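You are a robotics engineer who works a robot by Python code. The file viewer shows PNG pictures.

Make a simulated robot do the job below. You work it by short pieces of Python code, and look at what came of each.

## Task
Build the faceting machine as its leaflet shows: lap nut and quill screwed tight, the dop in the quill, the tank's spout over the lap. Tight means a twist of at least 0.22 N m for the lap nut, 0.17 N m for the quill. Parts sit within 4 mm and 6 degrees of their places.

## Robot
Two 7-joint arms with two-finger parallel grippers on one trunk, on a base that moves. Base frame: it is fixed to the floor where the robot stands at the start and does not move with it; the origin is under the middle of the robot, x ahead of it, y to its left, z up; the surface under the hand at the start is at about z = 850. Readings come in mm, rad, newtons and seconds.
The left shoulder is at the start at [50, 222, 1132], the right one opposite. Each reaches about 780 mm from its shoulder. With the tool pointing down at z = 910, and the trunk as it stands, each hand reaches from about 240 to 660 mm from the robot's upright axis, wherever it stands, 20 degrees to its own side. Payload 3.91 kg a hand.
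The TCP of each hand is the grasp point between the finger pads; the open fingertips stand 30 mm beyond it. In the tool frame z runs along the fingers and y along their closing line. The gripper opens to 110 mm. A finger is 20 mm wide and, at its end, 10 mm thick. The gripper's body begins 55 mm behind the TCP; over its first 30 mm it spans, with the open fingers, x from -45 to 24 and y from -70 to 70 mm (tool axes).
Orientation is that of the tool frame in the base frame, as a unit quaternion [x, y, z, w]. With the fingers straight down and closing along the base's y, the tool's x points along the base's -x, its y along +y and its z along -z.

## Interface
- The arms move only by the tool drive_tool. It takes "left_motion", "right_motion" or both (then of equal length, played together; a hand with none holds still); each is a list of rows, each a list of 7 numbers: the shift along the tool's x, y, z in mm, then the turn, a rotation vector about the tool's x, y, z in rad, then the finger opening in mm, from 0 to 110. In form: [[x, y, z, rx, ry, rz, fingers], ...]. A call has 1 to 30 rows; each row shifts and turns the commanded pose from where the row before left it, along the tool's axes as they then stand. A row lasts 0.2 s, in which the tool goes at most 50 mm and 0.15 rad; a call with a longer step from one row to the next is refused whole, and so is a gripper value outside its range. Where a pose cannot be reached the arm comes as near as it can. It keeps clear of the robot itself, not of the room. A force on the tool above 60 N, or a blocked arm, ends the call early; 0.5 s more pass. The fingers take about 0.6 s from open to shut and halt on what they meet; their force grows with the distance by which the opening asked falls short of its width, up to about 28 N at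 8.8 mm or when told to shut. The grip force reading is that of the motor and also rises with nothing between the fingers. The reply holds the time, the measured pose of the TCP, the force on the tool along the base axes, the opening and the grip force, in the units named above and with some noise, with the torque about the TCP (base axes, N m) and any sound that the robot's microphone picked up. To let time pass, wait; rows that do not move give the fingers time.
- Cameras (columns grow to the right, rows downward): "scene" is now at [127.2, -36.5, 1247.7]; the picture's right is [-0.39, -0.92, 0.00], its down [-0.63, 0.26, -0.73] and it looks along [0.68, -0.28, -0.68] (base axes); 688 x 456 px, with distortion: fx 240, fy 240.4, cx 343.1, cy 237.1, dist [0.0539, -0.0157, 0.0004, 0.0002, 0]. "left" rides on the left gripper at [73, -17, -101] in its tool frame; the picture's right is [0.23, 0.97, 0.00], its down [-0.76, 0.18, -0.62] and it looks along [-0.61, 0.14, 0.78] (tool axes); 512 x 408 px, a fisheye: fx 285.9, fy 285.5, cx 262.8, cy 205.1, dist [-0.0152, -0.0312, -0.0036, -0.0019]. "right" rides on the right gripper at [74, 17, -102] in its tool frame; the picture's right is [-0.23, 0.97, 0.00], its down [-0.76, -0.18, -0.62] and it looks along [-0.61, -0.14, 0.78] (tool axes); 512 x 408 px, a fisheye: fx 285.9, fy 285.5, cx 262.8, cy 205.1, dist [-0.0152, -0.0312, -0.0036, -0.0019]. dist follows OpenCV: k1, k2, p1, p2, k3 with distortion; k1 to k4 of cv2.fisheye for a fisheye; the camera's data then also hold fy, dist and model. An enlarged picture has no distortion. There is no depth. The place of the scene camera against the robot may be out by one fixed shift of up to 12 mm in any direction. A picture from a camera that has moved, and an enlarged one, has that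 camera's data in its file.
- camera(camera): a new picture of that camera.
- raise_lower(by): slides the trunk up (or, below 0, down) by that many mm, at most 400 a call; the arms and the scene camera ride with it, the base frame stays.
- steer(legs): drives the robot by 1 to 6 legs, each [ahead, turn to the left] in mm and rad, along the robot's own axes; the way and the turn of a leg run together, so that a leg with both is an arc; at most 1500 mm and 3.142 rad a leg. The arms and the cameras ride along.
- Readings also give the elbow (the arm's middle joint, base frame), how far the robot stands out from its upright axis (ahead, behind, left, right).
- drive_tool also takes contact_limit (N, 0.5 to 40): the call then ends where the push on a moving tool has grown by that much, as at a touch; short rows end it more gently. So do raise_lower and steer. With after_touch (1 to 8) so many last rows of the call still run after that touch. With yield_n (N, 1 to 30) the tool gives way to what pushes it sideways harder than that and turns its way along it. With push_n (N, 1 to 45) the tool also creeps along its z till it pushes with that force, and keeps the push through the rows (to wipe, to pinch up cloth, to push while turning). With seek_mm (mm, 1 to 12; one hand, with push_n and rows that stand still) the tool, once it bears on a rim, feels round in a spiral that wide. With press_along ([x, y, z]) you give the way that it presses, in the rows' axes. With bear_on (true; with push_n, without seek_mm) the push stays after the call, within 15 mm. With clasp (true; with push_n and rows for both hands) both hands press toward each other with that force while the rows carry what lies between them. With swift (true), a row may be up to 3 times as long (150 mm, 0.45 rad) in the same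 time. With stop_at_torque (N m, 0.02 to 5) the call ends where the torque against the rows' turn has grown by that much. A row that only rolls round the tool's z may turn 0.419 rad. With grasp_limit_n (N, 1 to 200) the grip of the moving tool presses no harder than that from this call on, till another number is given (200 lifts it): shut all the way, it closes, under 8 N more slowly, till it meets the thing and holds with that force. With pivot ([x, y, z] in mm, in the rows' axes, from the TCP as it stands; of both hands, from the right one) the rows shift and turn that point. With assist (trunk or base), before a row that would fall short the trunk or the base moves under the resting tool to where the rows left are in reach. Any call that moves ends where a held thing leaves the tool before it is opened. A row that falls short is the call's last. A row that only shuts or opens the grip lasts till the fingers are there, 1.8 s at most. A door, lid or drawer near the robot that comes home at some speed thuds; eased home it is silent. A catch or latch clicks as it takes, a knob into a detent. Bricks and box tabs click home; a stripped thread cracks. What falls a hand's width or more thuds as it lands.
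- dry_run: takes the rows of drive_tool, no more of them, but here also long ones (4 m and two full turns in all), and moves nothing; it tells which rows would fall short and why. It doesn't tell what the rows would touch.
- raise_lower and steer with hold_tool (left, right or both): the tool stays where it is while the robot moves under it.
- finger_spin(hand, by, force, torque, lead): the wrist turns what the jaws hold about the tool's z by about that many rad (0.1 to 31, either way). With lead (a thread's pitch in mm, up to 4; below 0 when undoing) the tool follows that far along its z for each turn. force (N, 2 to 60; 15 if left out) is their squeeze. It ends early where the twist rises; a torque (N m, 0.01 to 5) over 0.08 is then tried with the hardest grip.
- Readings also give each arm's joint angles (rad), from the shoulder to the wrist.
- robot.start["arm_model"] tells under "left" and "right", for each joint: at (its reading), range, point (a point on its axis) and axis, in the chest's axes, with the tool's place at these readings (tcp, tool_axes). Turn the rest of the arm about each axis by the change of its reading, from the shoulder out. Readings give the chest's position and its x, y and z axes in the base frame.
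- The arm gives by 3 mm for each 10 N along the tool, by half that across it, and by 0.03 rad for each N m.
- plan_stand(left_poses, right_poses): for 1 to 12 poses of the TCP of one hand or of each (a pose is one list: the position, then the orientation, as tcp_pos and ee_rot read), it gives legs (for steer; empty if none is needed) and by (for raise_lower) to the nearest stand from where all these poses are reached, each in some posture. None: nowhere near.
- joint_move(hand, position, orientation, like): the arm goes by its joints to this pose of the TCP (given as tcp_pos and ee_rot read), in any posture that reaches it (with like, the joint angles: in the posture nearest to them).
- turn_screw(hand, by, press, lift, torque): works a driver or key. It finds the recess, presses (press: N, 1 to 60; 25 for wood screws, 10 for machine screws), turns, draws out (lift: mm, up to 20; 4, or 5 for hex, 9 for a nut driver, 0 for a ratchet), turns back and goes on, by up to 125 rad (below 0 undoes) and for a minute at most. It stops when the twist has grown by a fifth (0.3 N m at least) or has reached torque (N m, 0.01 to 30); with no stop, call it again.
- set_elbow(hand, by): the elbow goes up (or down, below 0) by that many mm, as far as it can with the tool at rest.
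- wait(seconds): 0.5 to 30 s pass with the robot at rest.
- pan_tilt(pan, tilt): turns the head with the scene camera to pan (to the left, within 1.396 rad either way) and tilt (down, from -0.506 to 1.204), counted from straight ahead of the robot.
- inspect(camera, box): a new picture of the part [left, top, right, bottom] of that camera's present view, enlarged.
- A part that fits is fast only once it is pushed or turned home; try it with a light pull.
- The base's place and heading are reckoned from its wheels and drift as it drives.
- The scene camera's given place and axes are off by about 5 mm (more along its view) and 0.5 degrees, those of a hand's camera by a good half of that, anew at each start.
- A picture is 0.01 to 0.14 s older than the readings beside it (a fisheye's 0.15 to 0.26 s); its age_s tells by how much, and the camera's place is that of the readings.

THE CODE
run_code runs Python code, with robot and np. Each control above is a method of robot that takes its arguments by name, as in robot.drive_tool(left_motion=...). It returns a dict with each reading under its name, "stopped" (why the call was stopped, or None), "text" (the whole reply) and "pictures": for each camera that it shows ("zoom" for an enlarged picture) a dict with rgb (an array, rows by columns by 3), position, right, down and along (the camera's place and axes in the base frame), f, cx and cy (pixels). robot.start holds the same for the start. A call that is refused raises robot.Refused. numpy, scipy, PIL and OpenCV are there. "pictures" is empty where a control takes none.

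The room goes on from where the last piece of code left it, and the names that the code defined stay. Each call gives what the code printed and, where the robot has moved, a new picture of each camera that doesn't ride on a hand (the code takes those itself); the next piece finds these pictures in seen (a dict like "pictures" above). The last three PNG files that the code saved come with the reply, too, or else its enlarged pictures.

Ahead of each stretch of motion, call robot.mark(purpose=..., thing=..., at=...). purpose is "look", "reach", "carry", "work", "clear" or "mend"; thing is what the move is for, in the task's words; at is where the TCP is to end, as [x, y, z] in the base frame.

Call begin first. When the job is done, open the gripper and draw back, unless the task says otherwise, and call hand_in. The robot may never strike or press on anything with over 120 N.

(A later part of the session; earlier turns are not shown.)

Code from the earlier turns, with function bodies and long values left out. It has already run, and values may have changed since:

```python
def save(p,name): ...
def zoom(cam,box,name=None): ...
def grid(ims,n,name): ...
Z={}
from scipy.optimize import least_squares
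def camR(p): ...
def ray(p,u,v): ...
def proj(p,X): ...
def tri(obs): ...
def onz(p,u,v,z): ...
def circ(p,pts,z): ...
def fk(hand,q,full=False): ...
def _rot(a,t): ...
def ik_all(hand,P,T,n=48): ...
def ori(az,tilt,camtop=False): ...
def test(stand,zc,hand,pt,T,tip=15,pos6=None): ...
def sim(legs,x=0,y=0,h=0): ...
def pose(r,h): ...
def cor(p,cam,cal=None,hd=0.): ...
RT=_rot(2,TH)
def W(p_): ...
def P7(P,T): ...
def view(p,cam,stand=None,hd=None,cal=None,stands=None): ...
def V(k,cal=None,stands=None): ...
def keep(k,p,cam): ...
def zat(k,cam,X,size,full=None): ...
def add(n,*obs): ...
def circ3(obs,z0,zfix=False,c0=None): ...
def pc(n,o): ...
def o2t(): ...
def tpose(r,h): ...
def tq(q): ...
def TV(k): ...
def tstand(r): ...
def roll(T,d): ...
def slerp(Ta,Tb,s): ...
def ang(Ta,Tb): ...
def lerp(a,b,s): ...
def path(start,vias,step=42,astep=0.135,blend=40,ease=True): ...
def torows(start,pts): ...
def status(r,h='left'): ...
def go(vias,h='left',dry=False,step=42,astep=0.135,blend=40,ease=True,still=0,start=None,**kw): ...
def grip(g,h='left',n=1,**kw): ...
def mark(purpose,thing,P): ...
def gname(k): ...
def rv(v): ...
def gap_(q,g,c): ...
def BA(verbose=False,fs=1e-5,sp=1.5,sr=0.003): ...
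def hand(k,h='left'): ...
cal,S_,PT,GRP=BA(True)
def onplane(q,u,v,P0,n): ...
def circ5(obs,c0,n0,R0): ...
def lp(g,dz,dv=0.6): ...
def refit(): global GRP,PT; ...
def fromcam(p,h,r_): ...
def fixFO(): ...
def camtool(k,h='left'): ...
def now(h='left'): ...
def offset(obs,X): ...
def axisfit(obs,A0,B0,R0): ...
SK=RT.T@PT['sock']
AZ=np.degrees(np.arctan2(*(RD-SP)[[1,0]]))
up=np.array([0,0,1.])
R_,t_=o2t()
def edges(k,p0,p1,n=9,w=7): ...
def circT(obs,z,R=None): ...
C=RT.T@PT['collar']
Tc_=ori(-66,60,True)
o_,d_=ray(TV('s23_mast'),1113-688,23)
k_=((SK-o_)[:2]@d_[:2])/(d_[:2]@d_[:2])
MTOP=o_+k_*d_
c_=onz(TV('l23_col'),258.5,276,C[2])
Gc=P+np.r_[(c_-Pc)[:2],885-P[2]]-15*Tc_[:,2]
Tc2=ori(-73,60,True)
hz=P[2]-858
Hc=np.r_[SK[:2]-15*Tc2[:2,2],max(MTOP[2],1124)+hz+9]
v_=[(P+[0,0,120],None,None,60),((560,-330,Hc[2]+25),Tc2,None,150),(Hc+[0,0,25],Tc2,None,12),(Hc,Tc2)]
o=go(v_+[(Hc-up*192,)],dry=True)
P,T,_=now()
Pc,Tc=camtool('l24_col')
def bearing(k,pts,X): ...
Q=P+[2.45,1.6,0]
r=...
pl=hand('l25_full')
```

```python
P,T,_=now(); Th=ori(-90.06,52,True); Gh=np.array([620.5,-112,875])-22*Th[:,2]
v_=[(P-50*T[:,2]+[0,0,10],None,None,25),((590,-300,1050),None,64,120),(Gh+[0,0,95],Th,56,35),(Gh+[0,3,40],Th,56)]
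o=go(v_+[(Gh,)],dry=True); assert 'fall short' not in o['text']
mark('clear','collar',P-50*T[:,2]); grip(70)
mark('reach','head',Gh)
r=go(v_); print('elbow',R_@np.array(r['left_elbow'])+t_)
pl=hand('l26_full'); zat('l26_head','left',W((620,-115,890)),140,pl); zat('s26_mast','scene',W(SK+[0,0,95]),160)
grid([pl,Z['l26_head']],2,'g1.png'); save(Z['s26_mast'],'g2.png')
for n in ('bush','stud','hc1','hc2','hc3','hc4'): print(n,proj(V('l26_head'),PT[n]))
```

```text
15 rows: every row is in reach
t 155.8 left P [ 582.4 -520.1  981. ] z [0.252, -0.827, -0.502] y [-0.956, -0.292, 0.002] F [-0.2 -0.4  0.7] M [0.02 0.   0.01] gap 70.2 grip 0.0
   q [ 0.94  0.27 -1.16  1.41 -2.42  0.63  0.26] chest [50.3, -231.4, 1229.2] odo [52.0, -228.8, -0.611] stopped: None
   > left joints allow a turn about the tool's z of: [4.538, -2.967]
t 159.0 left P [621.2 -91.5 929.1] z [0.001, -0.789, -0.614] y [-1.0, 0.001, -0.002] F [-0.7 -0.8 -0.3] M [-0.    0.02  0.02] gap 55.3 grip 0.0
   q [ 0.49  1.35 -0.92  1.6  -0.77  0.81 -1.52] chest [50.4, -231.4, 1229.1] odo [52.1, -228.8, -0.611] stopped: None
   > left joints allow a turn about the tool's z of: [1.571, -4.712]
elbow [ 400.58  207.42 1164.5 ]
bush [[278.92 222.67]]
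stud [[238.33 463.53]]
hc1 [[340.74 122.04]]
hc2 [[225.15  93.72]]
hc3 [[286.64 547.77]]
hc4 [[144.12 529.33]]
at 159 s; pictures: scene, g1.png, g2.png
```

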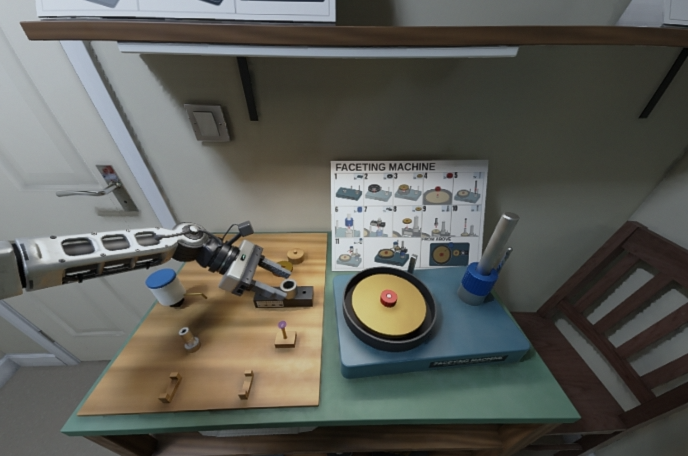

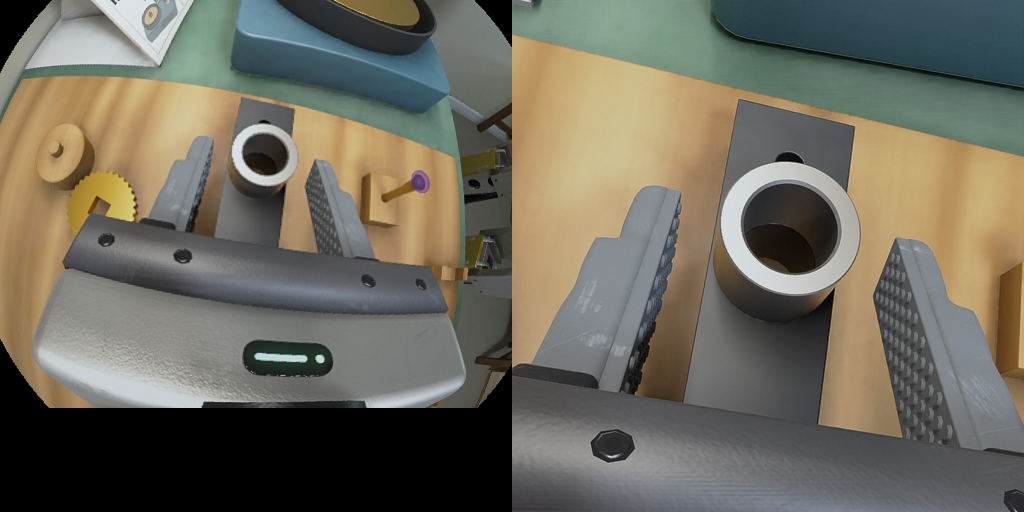

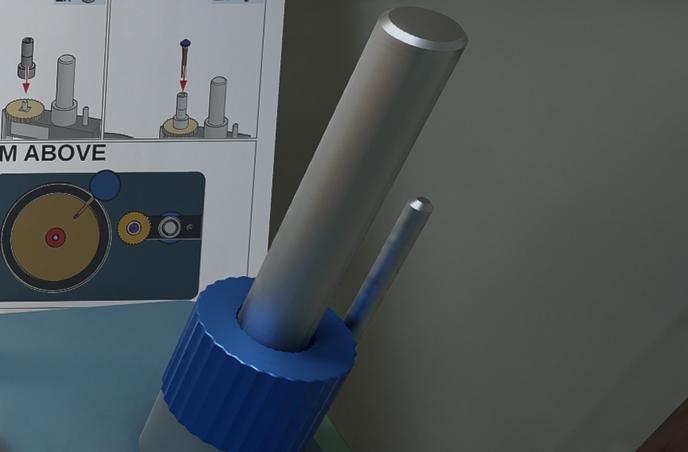

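```python
zat('l26_dop','left',W((515,-125,895)),80,pl); zat('l26_gear','left',W((726,-80,865)),90,pl)
P,T,_=now(); r=go([(Gh+[-0.3,0.8,0],Th)],step=16); r=grip(0); assert 36<r['left_finger_gap']<43
P,T,_=now(); pl=hand('l27_full'); zat('l27_head','left',W((620,-130,900)),100,pl)
BU=T.T@(np.array([620.2,-119.3,858])-P); BU[1]=0; print(BU)
Th2=ori(AZ,52,True); Hh=MTOP+up*11-Th2@BU
v_=[(P+[0,0,110],None,None,50),((575,-340,Hh[2]+15),Th2,None,70),(Hh+[0,0,15],Th2,None,8),(Hh,Th2)]
o=go(v_+[(Hh-up*147,)],dry=True); assert 'fall short' not in o['text']
mark('carry','head',Hh-up*146)
r=go(v_,step=34)
pl=hand('l28_full'); zat('l28_head','left',W(MTOP+[0,-10,45]),110,pl); zat('s28_head','scene',W(MTOP+[0,0,15]),130)
grid([pl,Z['l28_head'],Z['l27_head']],3,'g1.png'); save(Z['s28_head'],'g2.png')
```

```text
t 160.3 left P [618.1 -93.9 887.6] z [-0.002, -0.789, -0.614] y [-1.0, -0.002, 0.005] F [0.8 0.7 0.2] M [-0.01 -0.03  0.01] gap 55.3 grip 0.0
   q [ 0.45  1.26 -0.93  1.51 -0.78  0.8  -1.59] chest [50.4, -231.4, 1229.1] odo [52.1, -228.8, -0.611] stopped: None
   > left joints allow a turn about the tool's z of: [1.571, -4.887]
t 161.3 left P [620.  -94.2 888. ] z [-0.006, -0.788, -0.616] y [-1.0, 0.003, 0.006] F [ 1.1 -0.  -0.1] M [-0.01  0.02 -0.05] gap 40.0 grip 27.8
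   q [ 0.45  1.26 -0.93  1.51 -0.78  0.8  -1.59] chest [50.4, -231.4, 1229.1] odo [52.1, -228.8, -0.611] stopped: None
   > left joints allow a turn about the tool's z of: [1.571, -4.887]
[-8.03  0.   38.71]
20 rows: every row is in reach
t 165.7 left P [ 581.4 -508.1 1163.2] z [0.122, -0.777, -0.617] y [-0.988, -0.153, -0.002] F [ 0.1 -0.3 -4.5] M [ 0.03  0.01 -0.01] gap 40.0 grip 28.3
   q [ 1.38  0.3  -1.12  1.46 -1.9   1.03  0.1 ] chest [50.7, -231.6, 1229.6] odo [52.1, -228.8, -0.611] stopped: None
   > left joints allow a turn about the tool's z of: [3.142, -3.316]
at 166 s; pictures: scene, g1.png, g2.png
```

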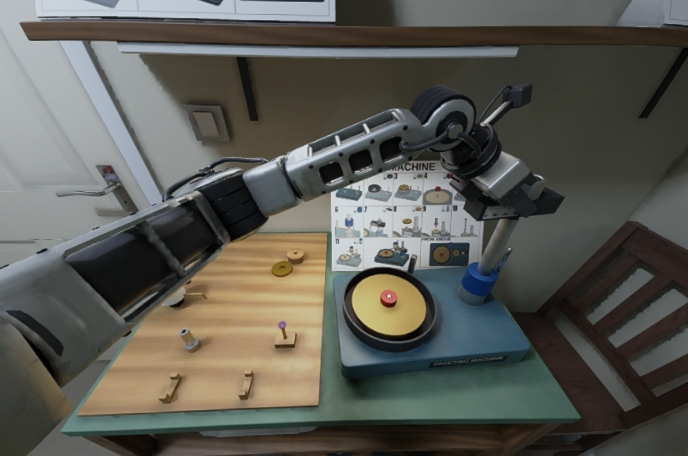

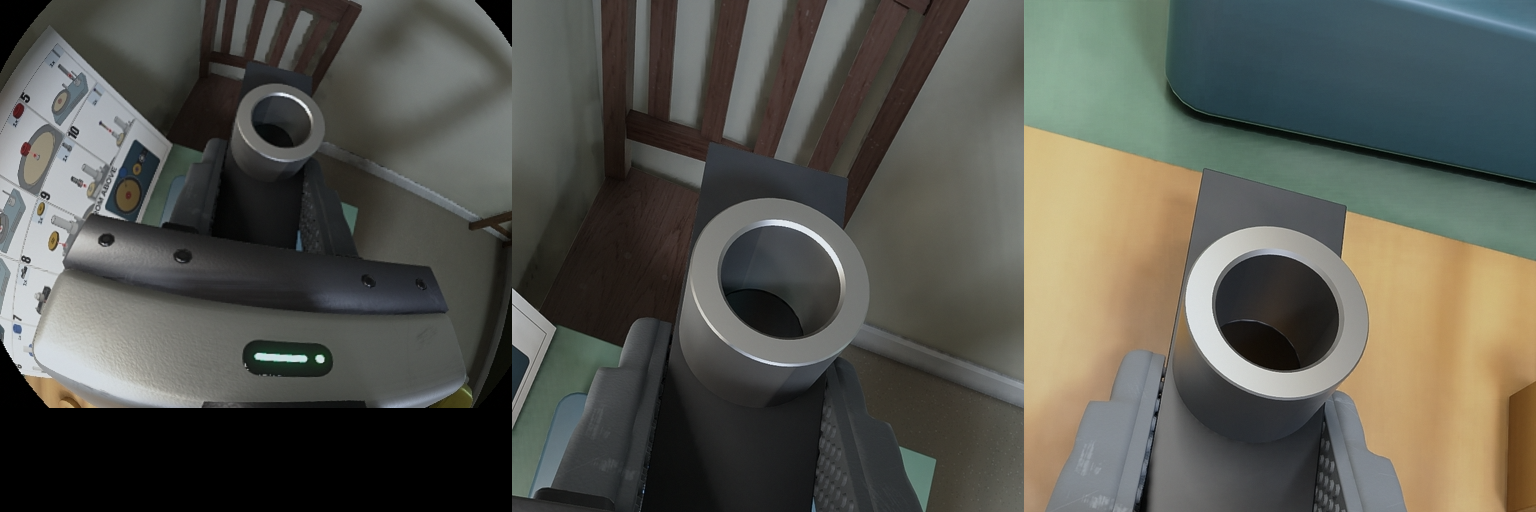

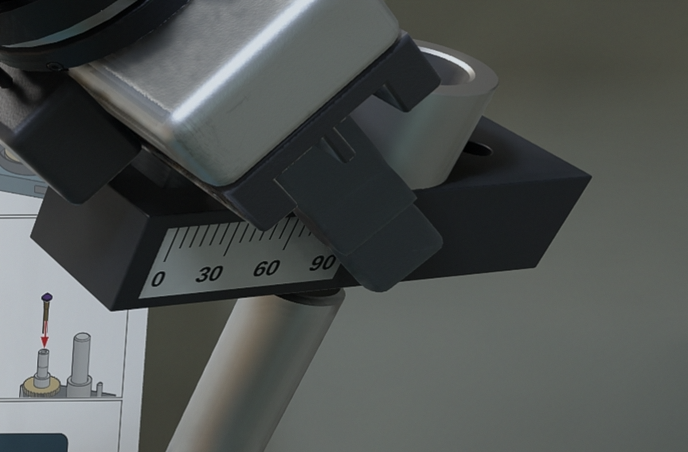

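```python
b0=RT.T@PT['bush']; b0[2]=858.; b0[0]=620.5
HM={n:RT.T@PT[n]-b0 for n in ('hc1','hc2','hc3','hc4','hb1','hb3','bush','stud','hhole')}; HM['hb4']=HM['hc4']*[1,1,0]
def headfit(obs,cobs,x0):
    def cam(k,x):
        q=TV(k)
        if k[0]=='l': q['position']=q['position']+x[6:9]
        return q
    def res(x):
        R=rv([x[3],x[4],0])@_rot(2,x[5]); out=[]
        for k,n,u,v in obs: out+=list(proj(cam(k,x),x[:3]+R@HM[n])[0]-(u,v))
        for k,u,v in cobs: c=x[:3]+R@HM['bush']; out.append(4*(np.linalg.norm(onplane(cam(k,x),u,v,c,R[:,2])-c)-x[9]))
        return np.r_[out,x[6:9]/1.,(x[9]-19.2)/.3]
    s=least_squares(res,np.r_[x0,0,0,np.radians(8.8),0,0,0,19.2]); print(s.x[:3],np.degrees(s.x[3:6]),s.x[6:],s.fun.round(1)); return s.x
x=headfit([('s28_head','hb1',537,267),('s28_head','hc1',592,177),('s28_head','hb3',113,311),('s28_head','hc3',149,214),('s28_head','hb4',30,236),('l28_head','hc1',848-512,178),('l28_head','hc2',710-512,142)],[('l28_head',690-512,272),('l28_head',870-512,290),('l28_head',770-512,198),('l28_head',790-512,366)],MTOP+up*11)
print('mast',bearing('s28_head',[(237,303),(168,445),(340,303),(270,445)],SK),SK)
for k in ('s26_mast',): print(onz(TV(k),422.5,201,1043),onz(TV(k),422.5,201,1046))
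print(axisfit({'r21_mast':edges('r21_mast',(566-512,220),(712-512,500),5)+edges('r21_mast',(590-512,210),(730-512,470),5),'s23_mast':edges('s23_mast',(1092-688,213),(1003-688,375),5)+edges('s23_mast',(1115-688,220),(1015-688,400),5)},[592,-566,905],[592,-566,1044],4))
```

```text
[ 585.27 -533.18 1133.08] [0.18 0.19 8.75] [ 0.02 -0.33 -0.67 18.96] [ 0.1  0.2  0.5 -0.8 -1.5 -1.3  0.7  0.4  0.2  1.5 -1.2  0.6  0.3  0.2  0.2 -0.5 -0.5  0.1  0.  -0.3 -0.7 -0.8]
mast (array([ 11.92,  12.42, -12.27, -13.4 ]), array([0.65, 0.76])) [ 586.86 -531.86  942.17]
[ 593.23 -568.7  1043.  ] [ 589.71 -565.39 1046.  ]
(array([ 591.71, -566.69,  905.  ]), array([ 590.71, -566.32, 1044.  ]), np.float64(7.978675969314148), np.float64(0.14957429136165518))
at 166 s; pictures: none, as the robot has not moved
```

```python
P,T,_=now(); Q=P+[1.4,1.0,0]; T2=rv([-0.003,-0.003,0])@T
r=go([(Q-up*5,T2,None,2),(Q-up*70,T2)],step=4.8,contact_limit=6)
if not r['stopped'] and np.linalg.norm(r['left_wrist_force'][:2])<5:
    P1,T1,_=now(); r=go([(P1-up*81,T1)],step=4.5,contact_limit=7)
print(now()[0]-P)
pl=hand('l29_full'); grid([pl,zat('s29_head','scene',W(SK+[0,0,70]),130)],2,'g1.png')
```

```text
t 169.4 left P [ 582.6 -507.3 1094.4] z [0.122, -0.78, -0.614] y [-0.988, -0.153, -0.002] F [-0.  -1.1 -3.8] M [ 0.05  0.02 -0.02] gap 40.0 grip 28.0
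   q [ 1.27  0.33 -1.19  1.47 -1.97  0.9   0.09] chest [50.7, -231.8, 1228.8] odo [52.0, -228.8, -0.611] stopped: None
   > left joints allow a turn about the tool's z of: [3.142, -3.491]
t 174.3 left P [ 583.5 -506.8 1017.1] z [0.111, -0.783, -0.613] y [-0.99, -0.143, 0.003] F [-1.7 -3.  -2.3] M [ 0.01  0.02 -0.14] gap 40.0 grip 28.2
   q [ 1.13  0.33 -1.24  1.42 -2.02  0.76  0.02] chest [50.4, -231.9, 1228.8] odo [52.1, -228.9, -0.611] stopped: stopped in row 21 (left hand): the force on the tool changed by as much as was asked; the commanded pose now lies on the row's line, as far along as the tool got
   > left joints allow a turn about the tool's z of: [4.712, -3.665]
   > stopped in row 21 (left hand): the force on the tool changed by as much as was asked; the commanded pose now lies on the row's line, as far along as the tool got
[   1.58    1.61 -146.86]
at 174 s; pictures: scene, g1.png
```

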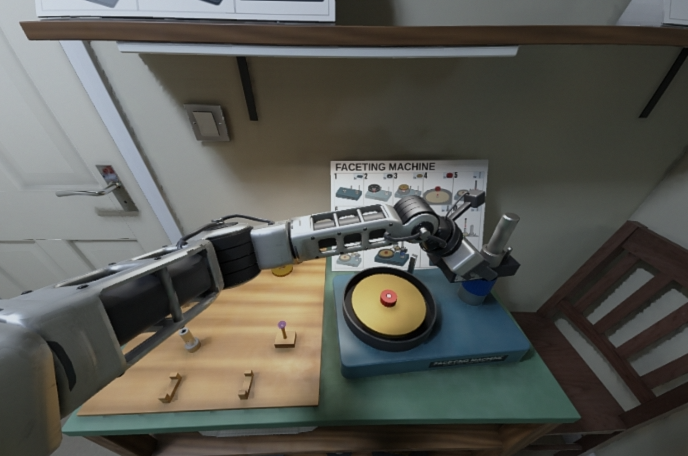

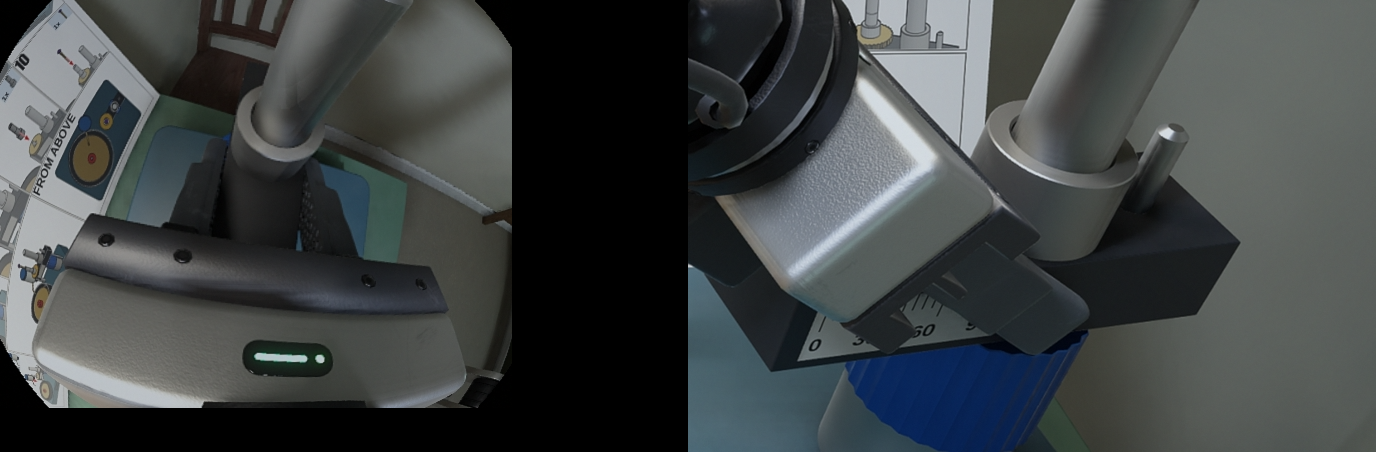

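```python
zat('s29_gear','scene',W((726,-80,865)),60); grid([Z['l26_gear'],Z['s29_gear']],2,'g1.png')
grid([Z['l26_dop'],Z['l23_tank'],Z['l23_quill']],3,'g2.png')
```

```text
at 174 s; pictures: g1.png, g2.png
```

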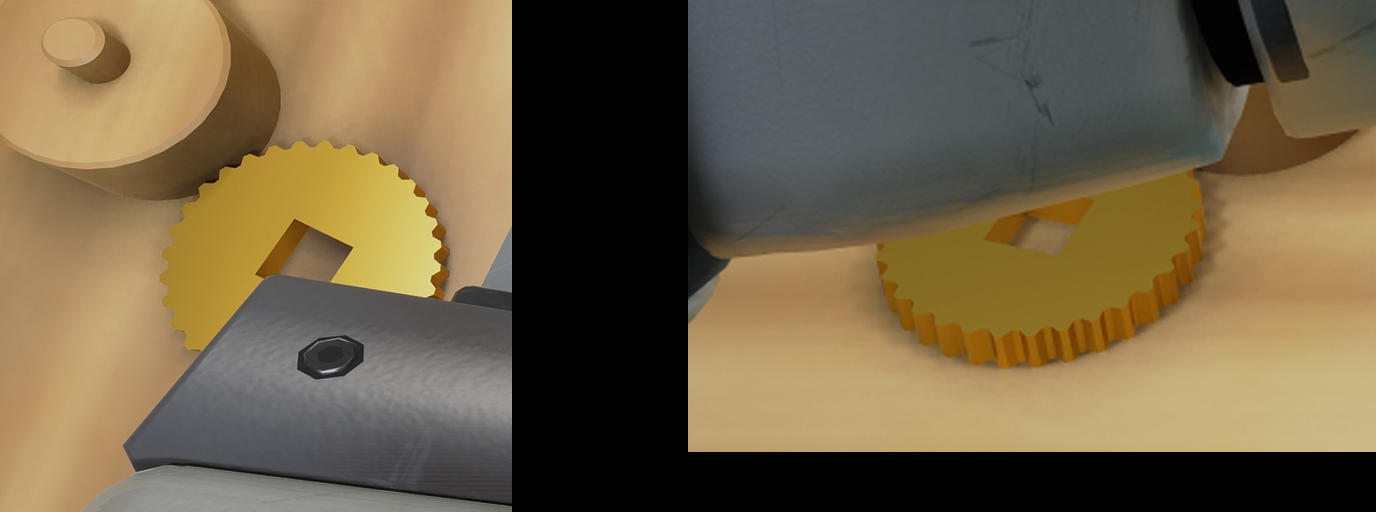

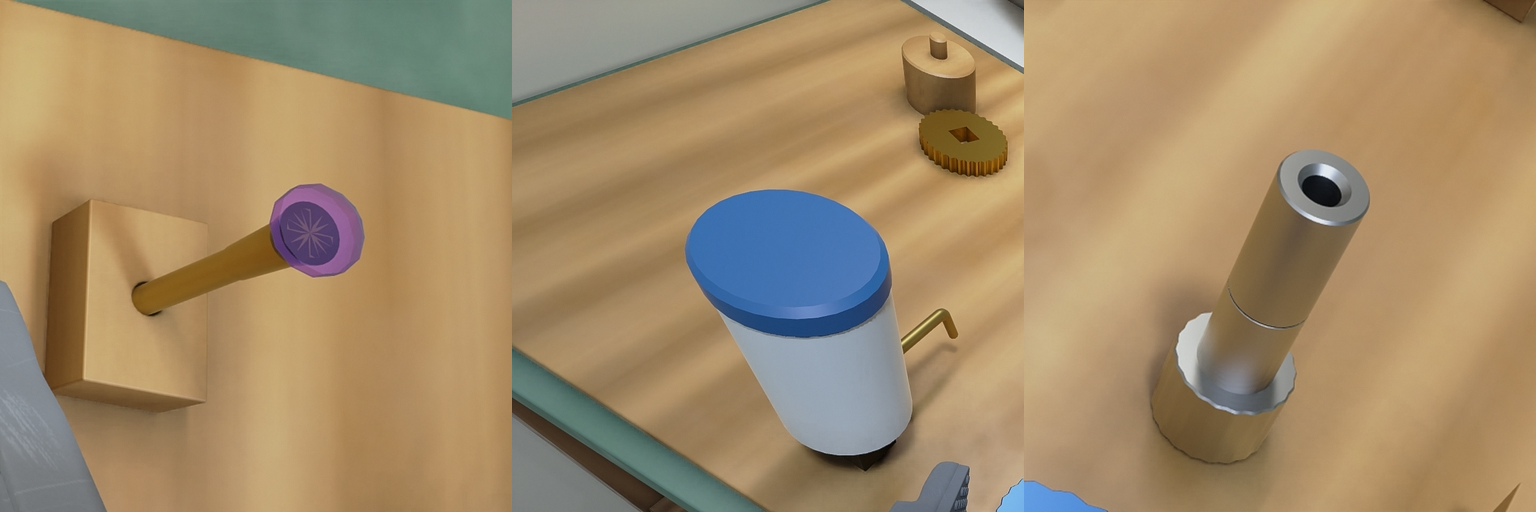

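```python
print(tri([(TV('l26_gear'),353,247),(TV('s29_gear'),1058-688,256)]))
g=[onz(TV('l26_gear'),u,v,865.5) for u,v in ((255,274),(295,219),(353,247))]; print(g,[np.degrees(np.arctan2(*(b-a)[[1,0]])) for a,b in zip(g,g[1:])],[np.linalg.norm(b-a) for a,b in zip(g,g[1:])],(g[0]+g[2])/2)
print(circT({'l26_gear':[(159,277),(324,141),(440,255),(183,206),(400,166),(186,348)]},865.5))
print(circT({'l26_gear':[(230,45),(90,168),(180,135),(10,145)]},882))
print('boss',[onz(TV('l13_head'),u,v,893) for u,v in ((104,237),(137,245),(134,282),(101,274))])
```

```text
(array([716.65, -84.11, 866.65]), array([0.75, 0.75]))
[array([734.65, -74.07, 865.5 ]), array([730.22, -87.85, 865.5 ]), array([716.57, -83.71, 865.5 ])] [np.float64(-107.82784678318079), np.float64(163.1139912073582)] [np.float64(14.471635914117016), np.float64(14.259039118512403)] [725.61 -78.89 865.5 ]
(array([725.62, -78.96, 865.5 ]), np.float64(57.54684634370572), np.float64(0.22680055816651243))
(array([ 767.82, -111.61,  882.  ]), np.float64(47.623356172417765), np.float64(0.2760694312946571))
boss [array([627.38, -50.98, 893.  ]), array([627.63, -64.48, 893.  ]), array([613.43, -65.42, 893.  ]), array([613.38, -50.95, 893.  ])]
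at 174 s; pictures: none, as the robot has not moved
```

```python
P,T,_=now(); Tg=ori(109,0); Gg=np.array([725.6,-79.4,889.3])
v_=[(P-45*T[:,2]+[0,0,5],None,None,22),((660,-240,1060),slerp(T,Tg,.5),66,100),(Gg+[0,0,100],Tg,72,35),(Gg+[0,0,36],Tg,72)]
o=go(v_+[(Gg,)],dry=True); assert 'fall short' not in o['text']
mark('clear','head',P-45*T[:,2]); grip(56)
mark('reach','index gear',Gg)
r=go(v_); print('elbow',R_@np.array(r['left_elbow'])+t_)
pl=hand('l30_full'); zat('l30_gear','left',W((725.6,-79,865)),85,pl); zat('s30_head','scene',W(SK+[-5,20,75]),120)
grid([Z['l30_gear'],Z['s30_head']],2,'g1.png')
```

```text
16 rows: every row is in reach
t 174.9 left P [ 584.2 -506.2 1016.8] z [0.128, -0.781, -0.611] y [-0.988, -0.155, -0.009] F [-0.6 -0.2 -0.3] M [-0.01  0.02  0.02] gap 56.0 grip 0.1
   q [ 1.13  0.33 -1.24  1.42 -2.04  0.76  0.04] chest [50.4, -231.5, 1228.9] odo [52.1, -228.8, -0.611] stopped: None
   > left joints allow a turn about the tool's z of: [4.712, -3.665]
t 178.2 left P [727.6 -76.9 924.7] z [0.0, 0.004, -1.0] y [-0.946, -0.324, -0.002] F [-1.4 -0.  -0.2] M [-0.02 -0.01 -0.01] gap 70.6 grip 0.0
   q [ 1.2   0.91 -1.34  1.18 -1.76  1.42 -0.54] chest [49.9, -231.8, 1229.0] odo [52.1, -228.8, -0.611] stopped: None
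   > left joints allow a turn about the tool's z of: [2.443, -3.491]
elbow [ 497.98   88.57 1161.2 ]
at 178 s; pictures: scene, g1.png
```

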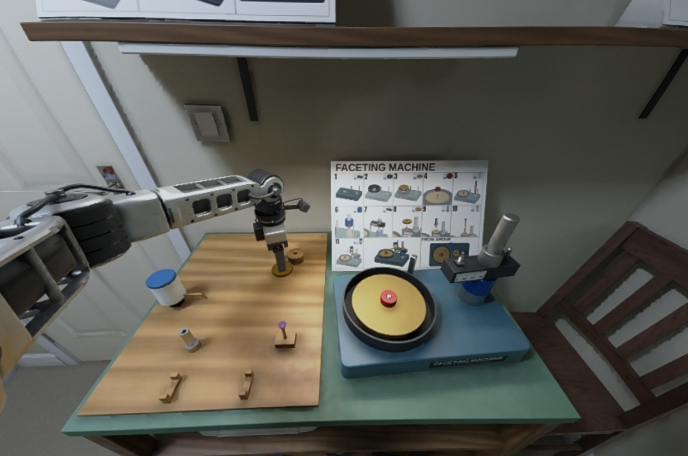

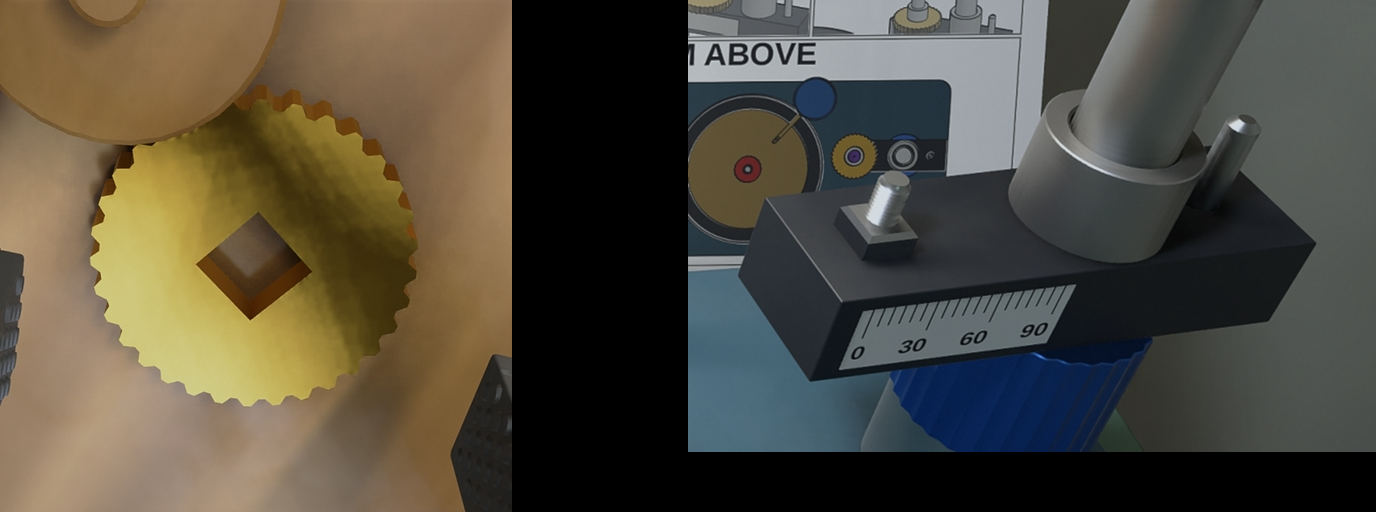

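```python
def square(k,pts,z):
    g=np.array([onz(TV(k),u,v,z) for u,v in pts]); e=np.roll(g,-1,0)-g; a=np.degrees(np.angle(np.exp(4j*np.arctan2(e[:,1],e[:,0])).sum())/4); return g.mean(0),a,np.linalg.norm(e,axis=1)
gc,ga,gl=square('l30_gear',[(258.5,211.5),(312,271.5),(250,320),(196,264)],866); P,T,_=now(); Pc,Tc=camtool('l30_gear'); print(gc,ga,gl,P,Pc)
xh=headfit([('s30_head',n,u-688,v) for n,u,v in (('hb1',1269,320),('hc1',1316,243),('hb3',812,381),('hc3',843,301),('hb4',738,274),('hc4',767,197),('stud',895,178))],[],SK+up*45)
STUD=xh[:3]+rv([xh[3],xh[4],0])@_rot(2,xh[5])@HM['stud']; print(STUD,onz(TV('s30_head'),895-688,178,1038))
Gg=np.r_[(P+gc-Pc)[:2],889.3]
r=go([(Gg+up*7,Tg)],step=16); P1,T1,_=now(); r=go([(P1-up*7,T1)],step=2.5,contact_limit=3); r=grip(0)
pl=hand('l31_full'); zat('l31_gear','left',W((725.6,-79,865)),85,pl); zat('s31_gear','scene',W((725.6,-79,870)),70)
grid([Z['l31_gear'],Z['s31_gear']],2,'g1.png')
```

```text
[727.24 -80.33 866.  ] -16.92727501765748 [14.36 14.39 14.33 14.4 ] [726.85 -77.43 924.15] [726.14 -77.97 923.6 ]
[ 587.35 -533.25  986.24] [-0.01 -0.06  8.07] [ 0.   0.   0.  19.2] [ 0.1 -0.1 -0.1 -0.6 -1.3 -1.  -1.1 -0.6  0.7  1.5 -1.   0.3  2.7  0.5  0.   0.   0.   0. ]
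[ 578.46 -471.79 1037.48] [ 578.11 -470.79 1038.  ]
t 179.5 left P [727.1 -81.1 896.8] z [-0.003, -0.005, -1.0] y [-0.946, -0.325, 0.005] F [-0.5 -0.3 -0.2] M [ 0.   -0.02 -0.01] gap 70.6 grip 0.1
   q [ 1.15  0.88 -1.35  1.13 -1.76  1.37 -0.55] chest [49.8, -231.8, 1229.0] odo [52.0, -228.8, -0.611] stopped: None
   > left joints allow a turn about the tool's z of: [2.443, -3.491]
t 180.7 left P [726.3 -81.9 889.8] z [-0.001, -0.006, -1.0] y [-0.946, -0.325, 0.003] F [-0.4 -0.1  0.4] M [-0.01 -0.    0.03] gap 70.6 grip 0.0
   q [ 1.14  0.87 -1.35  1.12 -1.76  1.35 -0.56] chest [49.9, -231.7, 1229.0] odo [52.0, -228.8, -0.611] stopped: None
   > left joints allow a turn about the tool's z of: [2.443, -3.491]
t 181.7 left P [726.3 -81.9 889.7] z [-0.001, -0.006, -1.0] y [-0.946, -0.325, 0.003] F [ 0.3 -0.1 -0.8] M [ 0.02 -0.04  0.04] gap 54.8 grip 27.8
   q [ 1.14  0.87 -1.35  1.12 -1.77  1.35 -0.56] chest [49.8, -231.7, 1229.0] odo [52.1, -228.8, -0.611] stopped: None
   > left joints allow a turn about the tool's z of: [2.443, -3.491]
at 182 s; pictures: scene, g1.png
```

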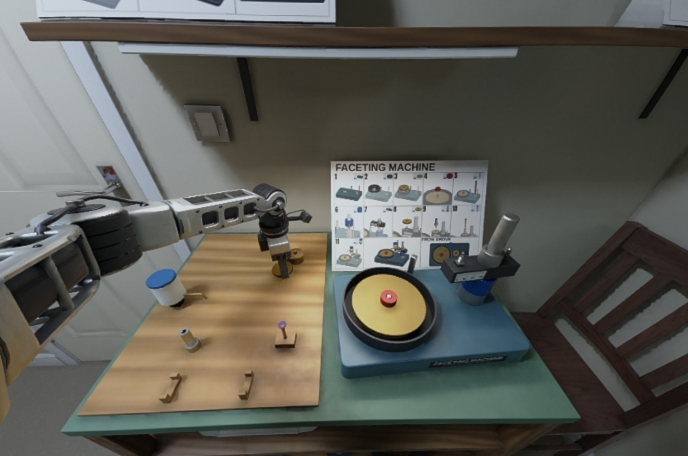

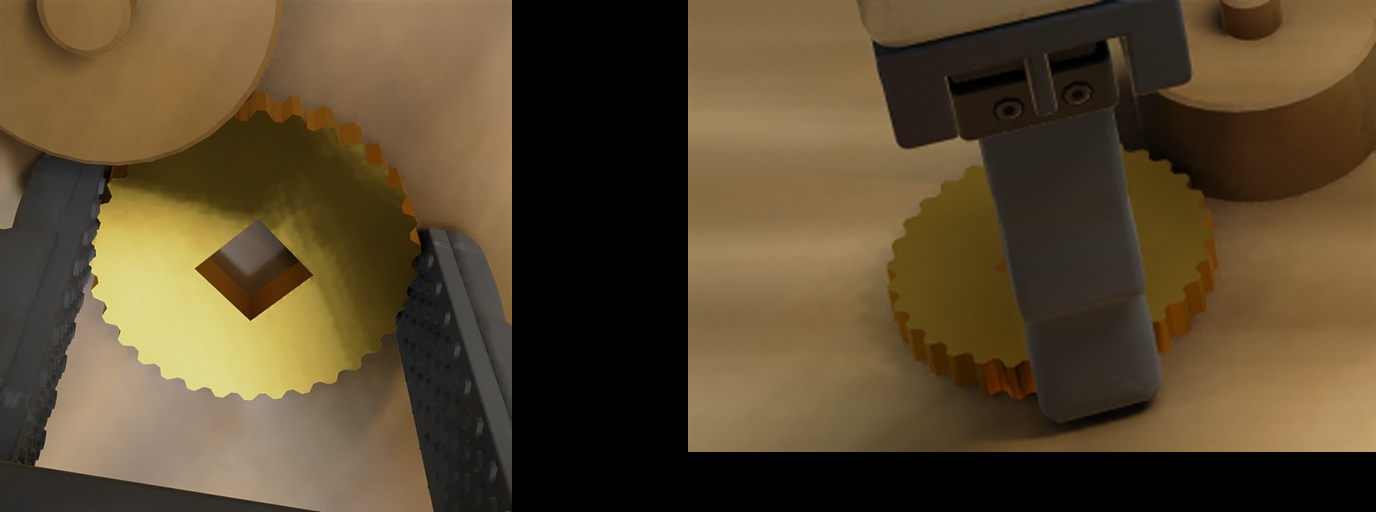

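```python
gc,ga,gl=square('l31_gear',[(258,219),(313.5,274.5),(250.5,321),(194.5,268.5)],866); P,T,_=now(); Pc,Tc=camtool('l31_gear'); print(gc,ga,gl,Pc)
azof=lambda T:np.degrees(np.arctan2(T[1,1],T[0,1]))-90
GT=Tc.T@(gc-Pc); print(GT); Tg2=ori(azof(Tc)+8.1-ga,0); STUD=np.array([578.2,-471.1,1037.8])
Hg=STUD+up*(8+7)-Tg2@GT
v_=[(P+[0,0,70],None,None,35),((600,-360,Hg[2]+18),Tg2,None,70),(Hg+[0,0,18],Tg2,None,9),(Hg,Tg2)]
o=go(v_+[(Hg-up*30,)],dry=True); assert 'fall short' not in o['text']
mark('carry','index gear',Hg-up*29)
r=go(v_,step=36)
pl=hand('l32_full'); zat('l32_gear','left',W(STUD+up*8),85,pl); zat('s32_gear','scene',W(STUD+up*3),70)
grid([Z['l32_gear'],Z['s32_gear']],2,'g1.png'); save(pl,'g2.png'); print(now()[0]-Hg)
```

```text
[726.17 -78.71 866.  ] -16.561158184036152 [14.57 14.8  14.72 14.62] [727.14 -81.2  890.73]
[-2.78  0.02 24.71]
16 rows: every row is in reach
t 185.5 left P [ 581.3 -473.5 1073.7] z [-0.001, 0.004, -1.0] y [-0.727, -0.686, -0.003] F [ 0.7  0.1 -1.1] M [-0.02 -0.    0.01] gap 54.8 grip 27.8
   q [ 1.55 -0.12 -1.33  0.71 -1.77  1.71  0.45] chest [49.9, -231.8, 1229.0] odo [52.1, -228.8, -0.611] stopped: None
   > left joints allow a turn about the tool's z of: [3.316, -2.618]
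[ 0.93 -0.71 -3.8 ]
at 186 s; pictures: scene, g1.png, g2.png
```

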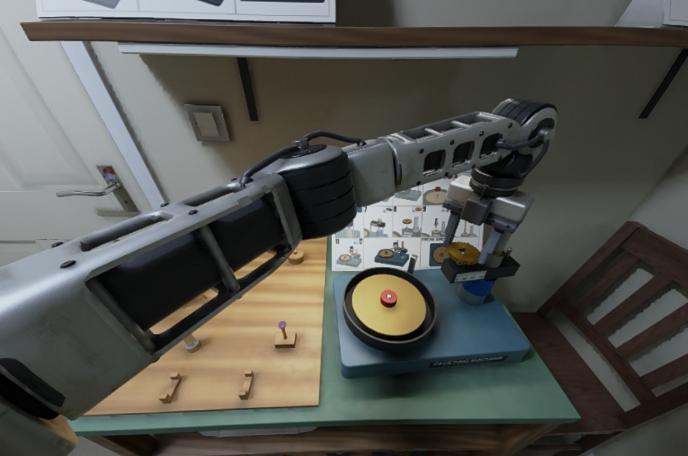

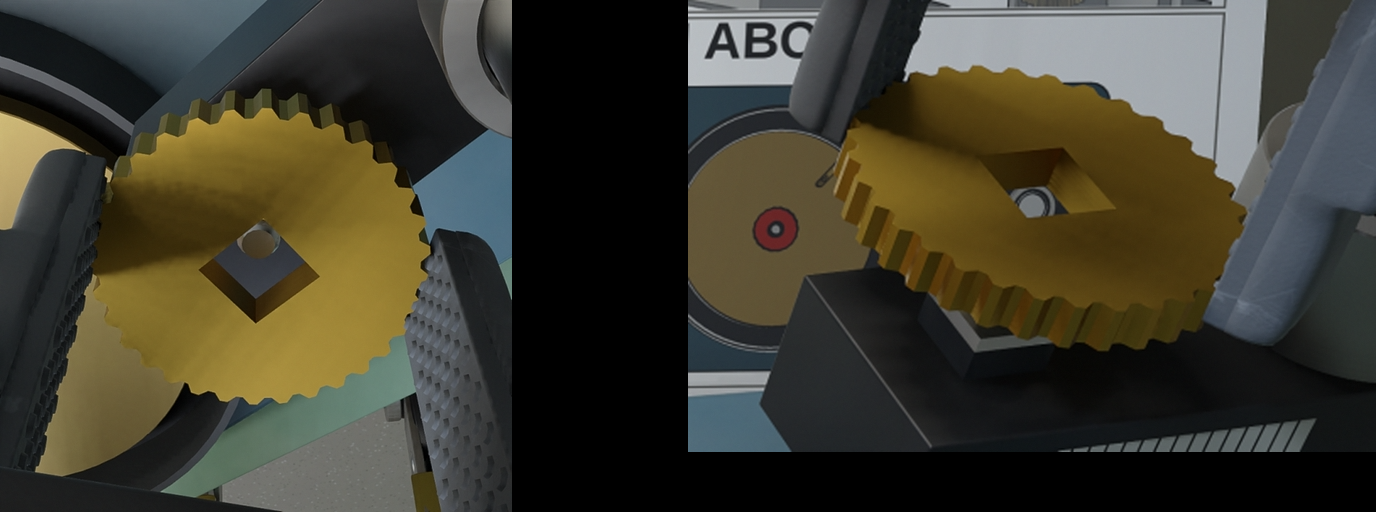

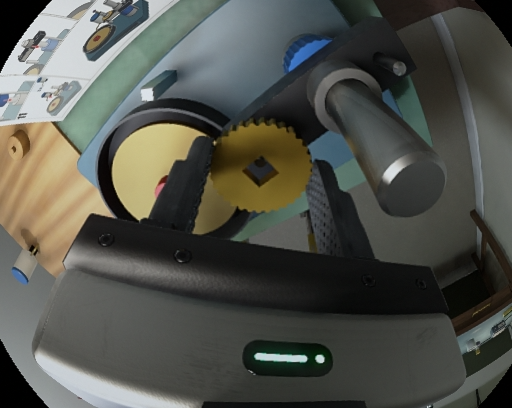

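```python
cs=[tri([(TV('l32_gear'),*a),(TV('s32_gear'),b[0]-688,b[1])]) for a,b in (((263,219),(1063,148)),((320,276.5),(1118,209)),((255.5,323),(1027,219)),((198.5,270),(978,156)))]
print(cs); gc=np.mean([c[0] for c in cs],0); sc,e=tri([(TV('l32_gear'),258,244),(TV('s30_head'),895-688,178)]); print(gc,sc,e,sc-gc)
print(square('l32_gear',[(263,219),(320,276.5),(255.5,323),(198.5,270)],gc[2]))
for p0,p1 in (((212,85),(305,8)),((420,174),(485,133))):
    e_=np.array([onz(TV('l32_gear'),u,v,1016) for u,v in edges('l32_gear',p0,p1,5,4)]); d_=e_[-1]-e_[0]; print(np.degrees(np.arctan2(d_[1],d_[0])))
save(zat('l32_post','left',PT['posttop']-[0,0,25],90,pl),'g1.png')
```

```text
[(array([ 587.49, -478.31, 1049.44]), array([0.01, 0.01])), (array([ 573.  , -480.45, 1049.51]), array([0.07, 0.07])), (array([ 571.05, -465.79, 1049.4 ]), array([0.05, 0.05])), (array([ 585.54, -463.98, 1049.71]), array([0.03, 0.03]))]
[ 579.27 -472.13 1049.51] [ 578.5  -471.15 1037.61] [0.07 0.07] [ -0.77   0.99 -11.91]
(array([ 579.28, -472.12, 1049.51]), np.float64(7.93408166666027), array([14.62, 14.66, 14.51, 14.61]))
-87.08874118076547
-82.2881813779379
at 186 s; pictures: g1.png
```

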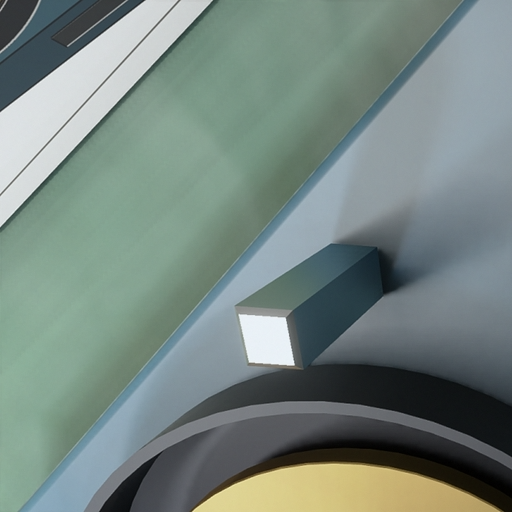

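```python
P,T,_=now(); Q=P+[-0.8,1.0,0]
r=go([(Q-up*7,T,None,3),(Q-up*29,T)],step=3.2,contact_limit=5); print(now()[0]-P)
pl=hand('l33_full'); zat('l33_gear','left',W(STUD-up*10),85,pl); zat('s33_gear','scene',W(STUD-up*10),70)
grid([Z['l33_gear'],Z['s33_gear']],2,'g1.png')
```

```text
t 188.1 left P [ 577.7 -470.9 1048.6] z [0.001, 0.002, -1.0] y [-0.727, -0.686, -0.002] F [-0.1  0.7  2. ] M [-0.06 -0.    0.05] gap 54.8 grip 27.8
   q [ 1.5  -0.1  -1.35  0.75 -1.78  1.68  0.46] chest [49.7, -231.6, 1229.0] odo [52.1, -228.8, -0.611] stopped: None
   > left joints allow a turn about the tool's z of: [3.491, -2.618]
[ -3.06   2.53 -24.65]
at 188 s; pictures: scene, g1.png
```

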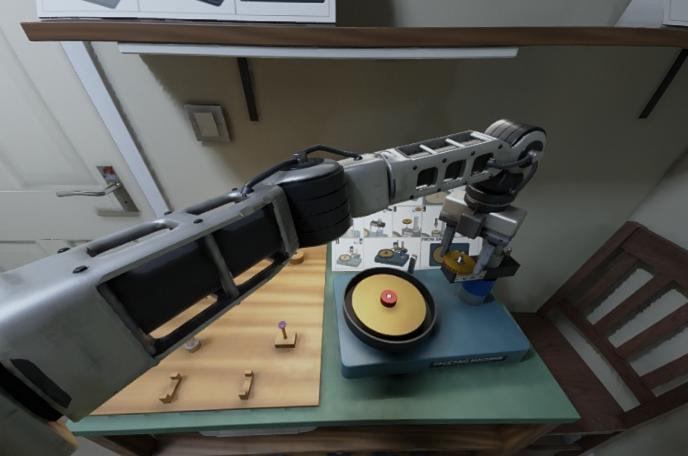

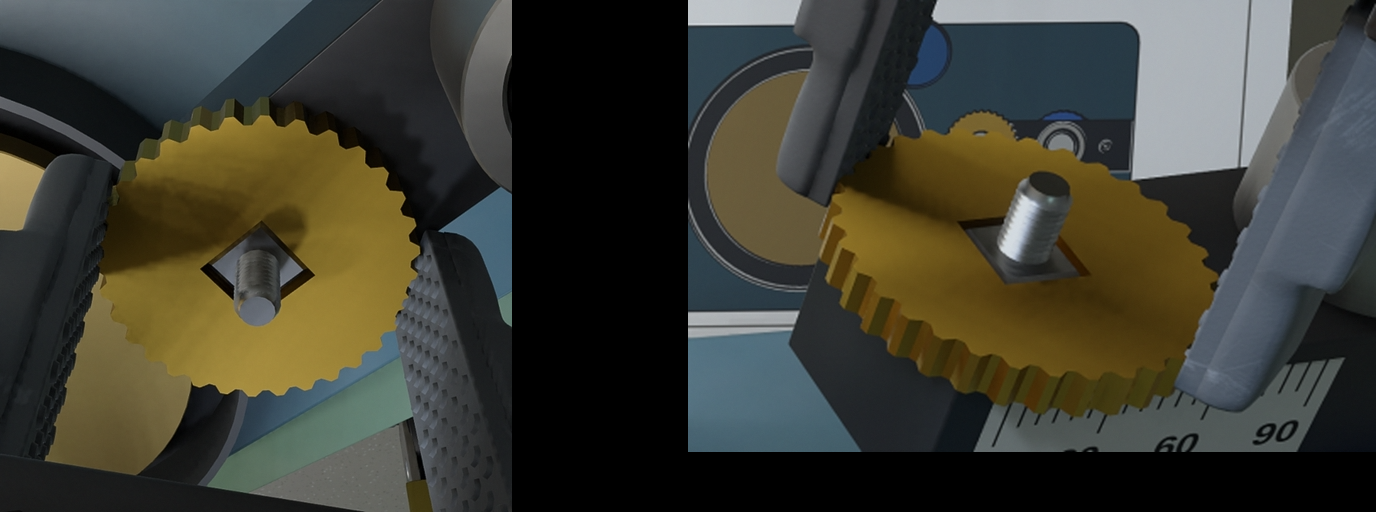

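```python
P,T,_=now(); Qp=RT.T@PT['quill']; Tu=ori(165,0); Gq=np.r_[Qp[:2],919]
v_=[(P+up*50,None,None,18),((560,-200,1090),None,50,120),(Gq+up*95,Tu,34,40),(Gq+up*36,Tu,34)]
o=go(v_+[(Gq,)],dry=True); assert 'fall short' not in o['text']
mark('clear','index gear',P+up*50); grip(68)
mark('reach','quill',Gq)
r=go(v_); print('elbow',R_@np.array(r['left_elbow'])+t_)
pl=hand('l34_full'); zat('l34_q','left',W(Qp-up*15),75,pl); zat('s34_q','scene',W(Qp),80)
grid([Z['l34_q'],Z['s34_q']],2,'g1.png'); save(zat('s34_gear','scene',W(STUD-up*10),70),'g2.png'); print(proj(TV('l34_q'),Qp),proj(TV('s34_q'),Qp))
```

```text
19 rows: every row is in reach
t 188.8 left P [ 578.  -471.9 1046.8] z [0.001, 0.002, -1.0] y [-0.726, -0.688, -0.002] F [-0.1  0.3  0. ] M [-0.01  0.01 -0.01] gap 67.9 grip 0.0
   q [ 1.5  -0.1  -1.35  0.75 -1.78  1.67  0.47] chest [49.8, -231.7, 1228.9] odo [52.0, -228.8, -0.611] stopped: None
   > left joints allow a turn about the tool's z of: [3.491, -2.618]
t 192.9 left P [510.6  59.3 956.5] z [0.0, 0.0, -1.0] y [-0.26, -0.966, 0.0] F [ 0.5 -0.  -0.5] M [-0.   -0.03  0.  ] gap 35.7 grip 0.1
   q [ 1.19  1.8  -1.57  2.2  -1.72  1.23  0.61] chest [49.8, -231.7, 1228.6] odo [52.0, -228.8, -0.611] stopped: None
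   > left joints allow a turn about the tool's z of: [3.491, -2.269]
elbow [ 319.3   251.72 1244.5 ]
[[260.25 321.37]] [[361.04 225.8 ]]
at 193 s; pictures: scene, g1.png, g2.png
```

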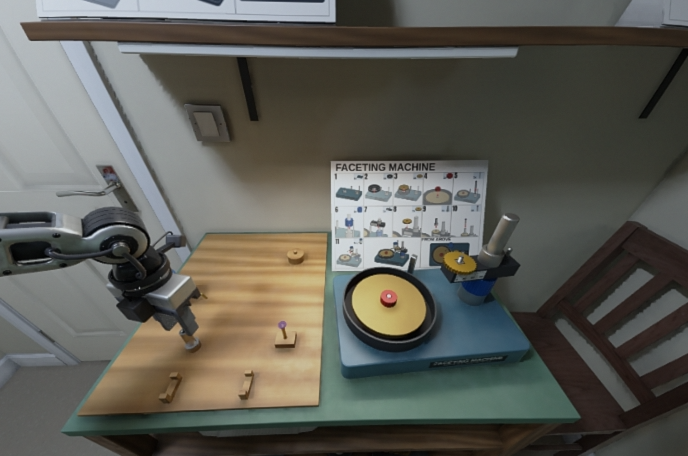

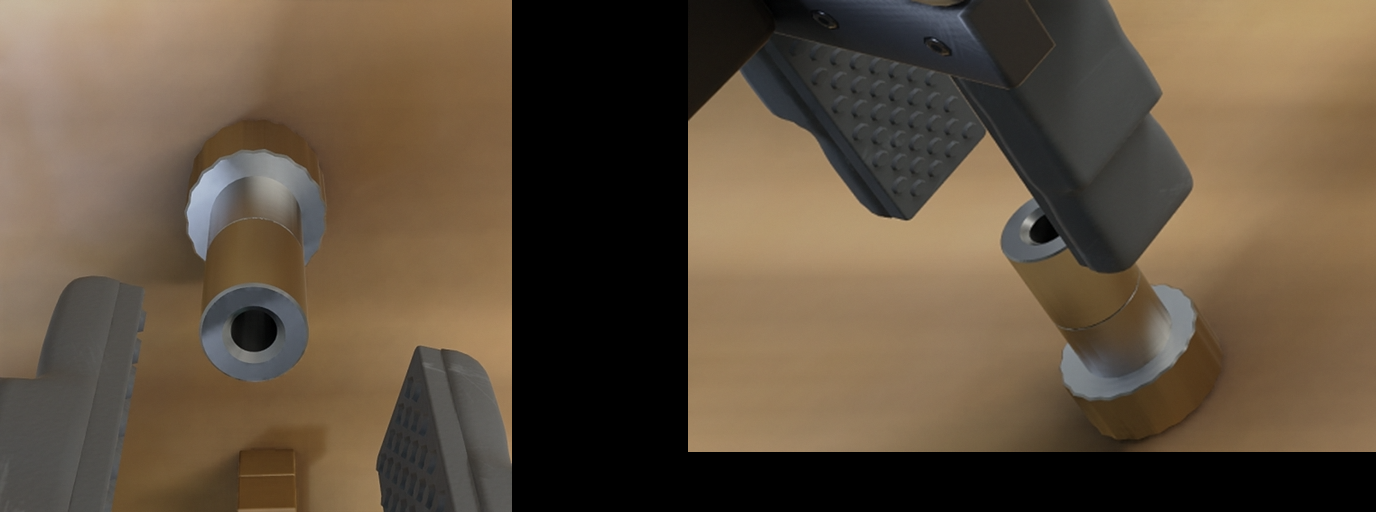

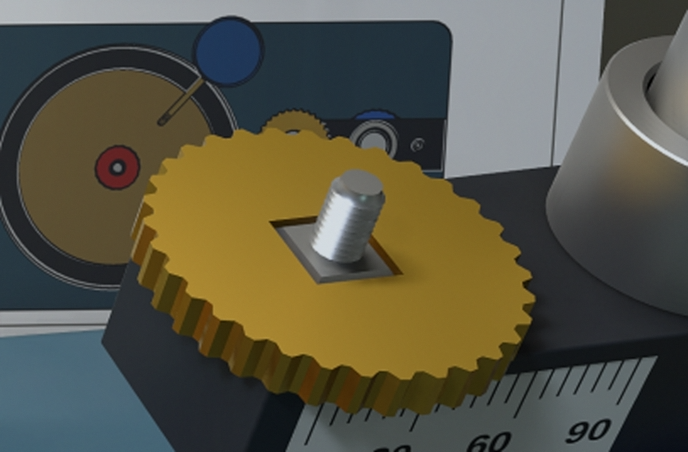

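```python
P,T,_=now(); Pc,Tc=camtool('l34_q'); q_=onz(TV('l34_q'),254,333,Qp[2]+Pc[2]-P[2]); print(P,Pc,q_,circT({'l34_q':[(200.5,332),(308.5,332),(254,283),(254,381.5)]},q_[2]))
zat('l34_tank','left',W((620,125,890)),150,pl)
Gq=np.r_[(P+q_-Pc)[:2],919]
r=go([(Gq,Tu)],step=16); r=grip(0)
pl=hand('l35_full'); zat('l35_q','left',W(Qp-up*20),75,pl); zat('s35_q','scene',W(Qp-up*15),70); grid([Z['l35_q'],Z['s35_q']],2,'g1.png')
Pc,Tc=camtool('l35_q'); print([proj(TV('l35_q'),Pc+Tc[:,2]*z_) for z_ in (4,5,46)],now()[0])
```

```text
[509.22  59.24 956.3 ] [507.87  59.22 956.11] [508.99  61.14 914.58] (array([508.87,  61.07, 914.58]), np.float64(15.851259030626254), np.float64(0.045628613977622585))
t 194.2 left P [510.   61.8 919. ] z [0.0, 0.002, -1.0] y [-0.26, -0.966, -0.002] F [-0.5 -0.4 -0.9] M [ 0.02  0.   -0.02] gap 35.7 grip 0.1
   q [ 1.13  1.74 -1.64  2.14 -1.79  1.11  0.63] chest [49.9, -231.7, 1228.6] odo [52.1, -228.8, -0.611] stopped: None
   > left joints allow a turn about the tool's z of: [3.491, -2.269]
t 195.0 left P [509.9  61.3 920.2] z [0.0, 0.002, -1.0] y [-0.26, -0.966, -0.002] F [-1.   1.  -0.2] M [0.02 0.01 0.01] gap 15.6 grip 27.8
   q [ 1.13  1.75 -1.64  2.14 -1.79  1.11  0.63] chest [49.9, -231.7, 1228.6] odo [52.0, -228.8, -0.611] stopped: None
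   > left joints allow a turn about the tool's z of: [3.491, -2.269]
[array([[245.8 , 348.65]]), array([[245.8 , 344.51]]), array([[245.75, 207.59]])] [509.92  61.48 919.42]
at 195 s; pictures: scene, g1.png
```

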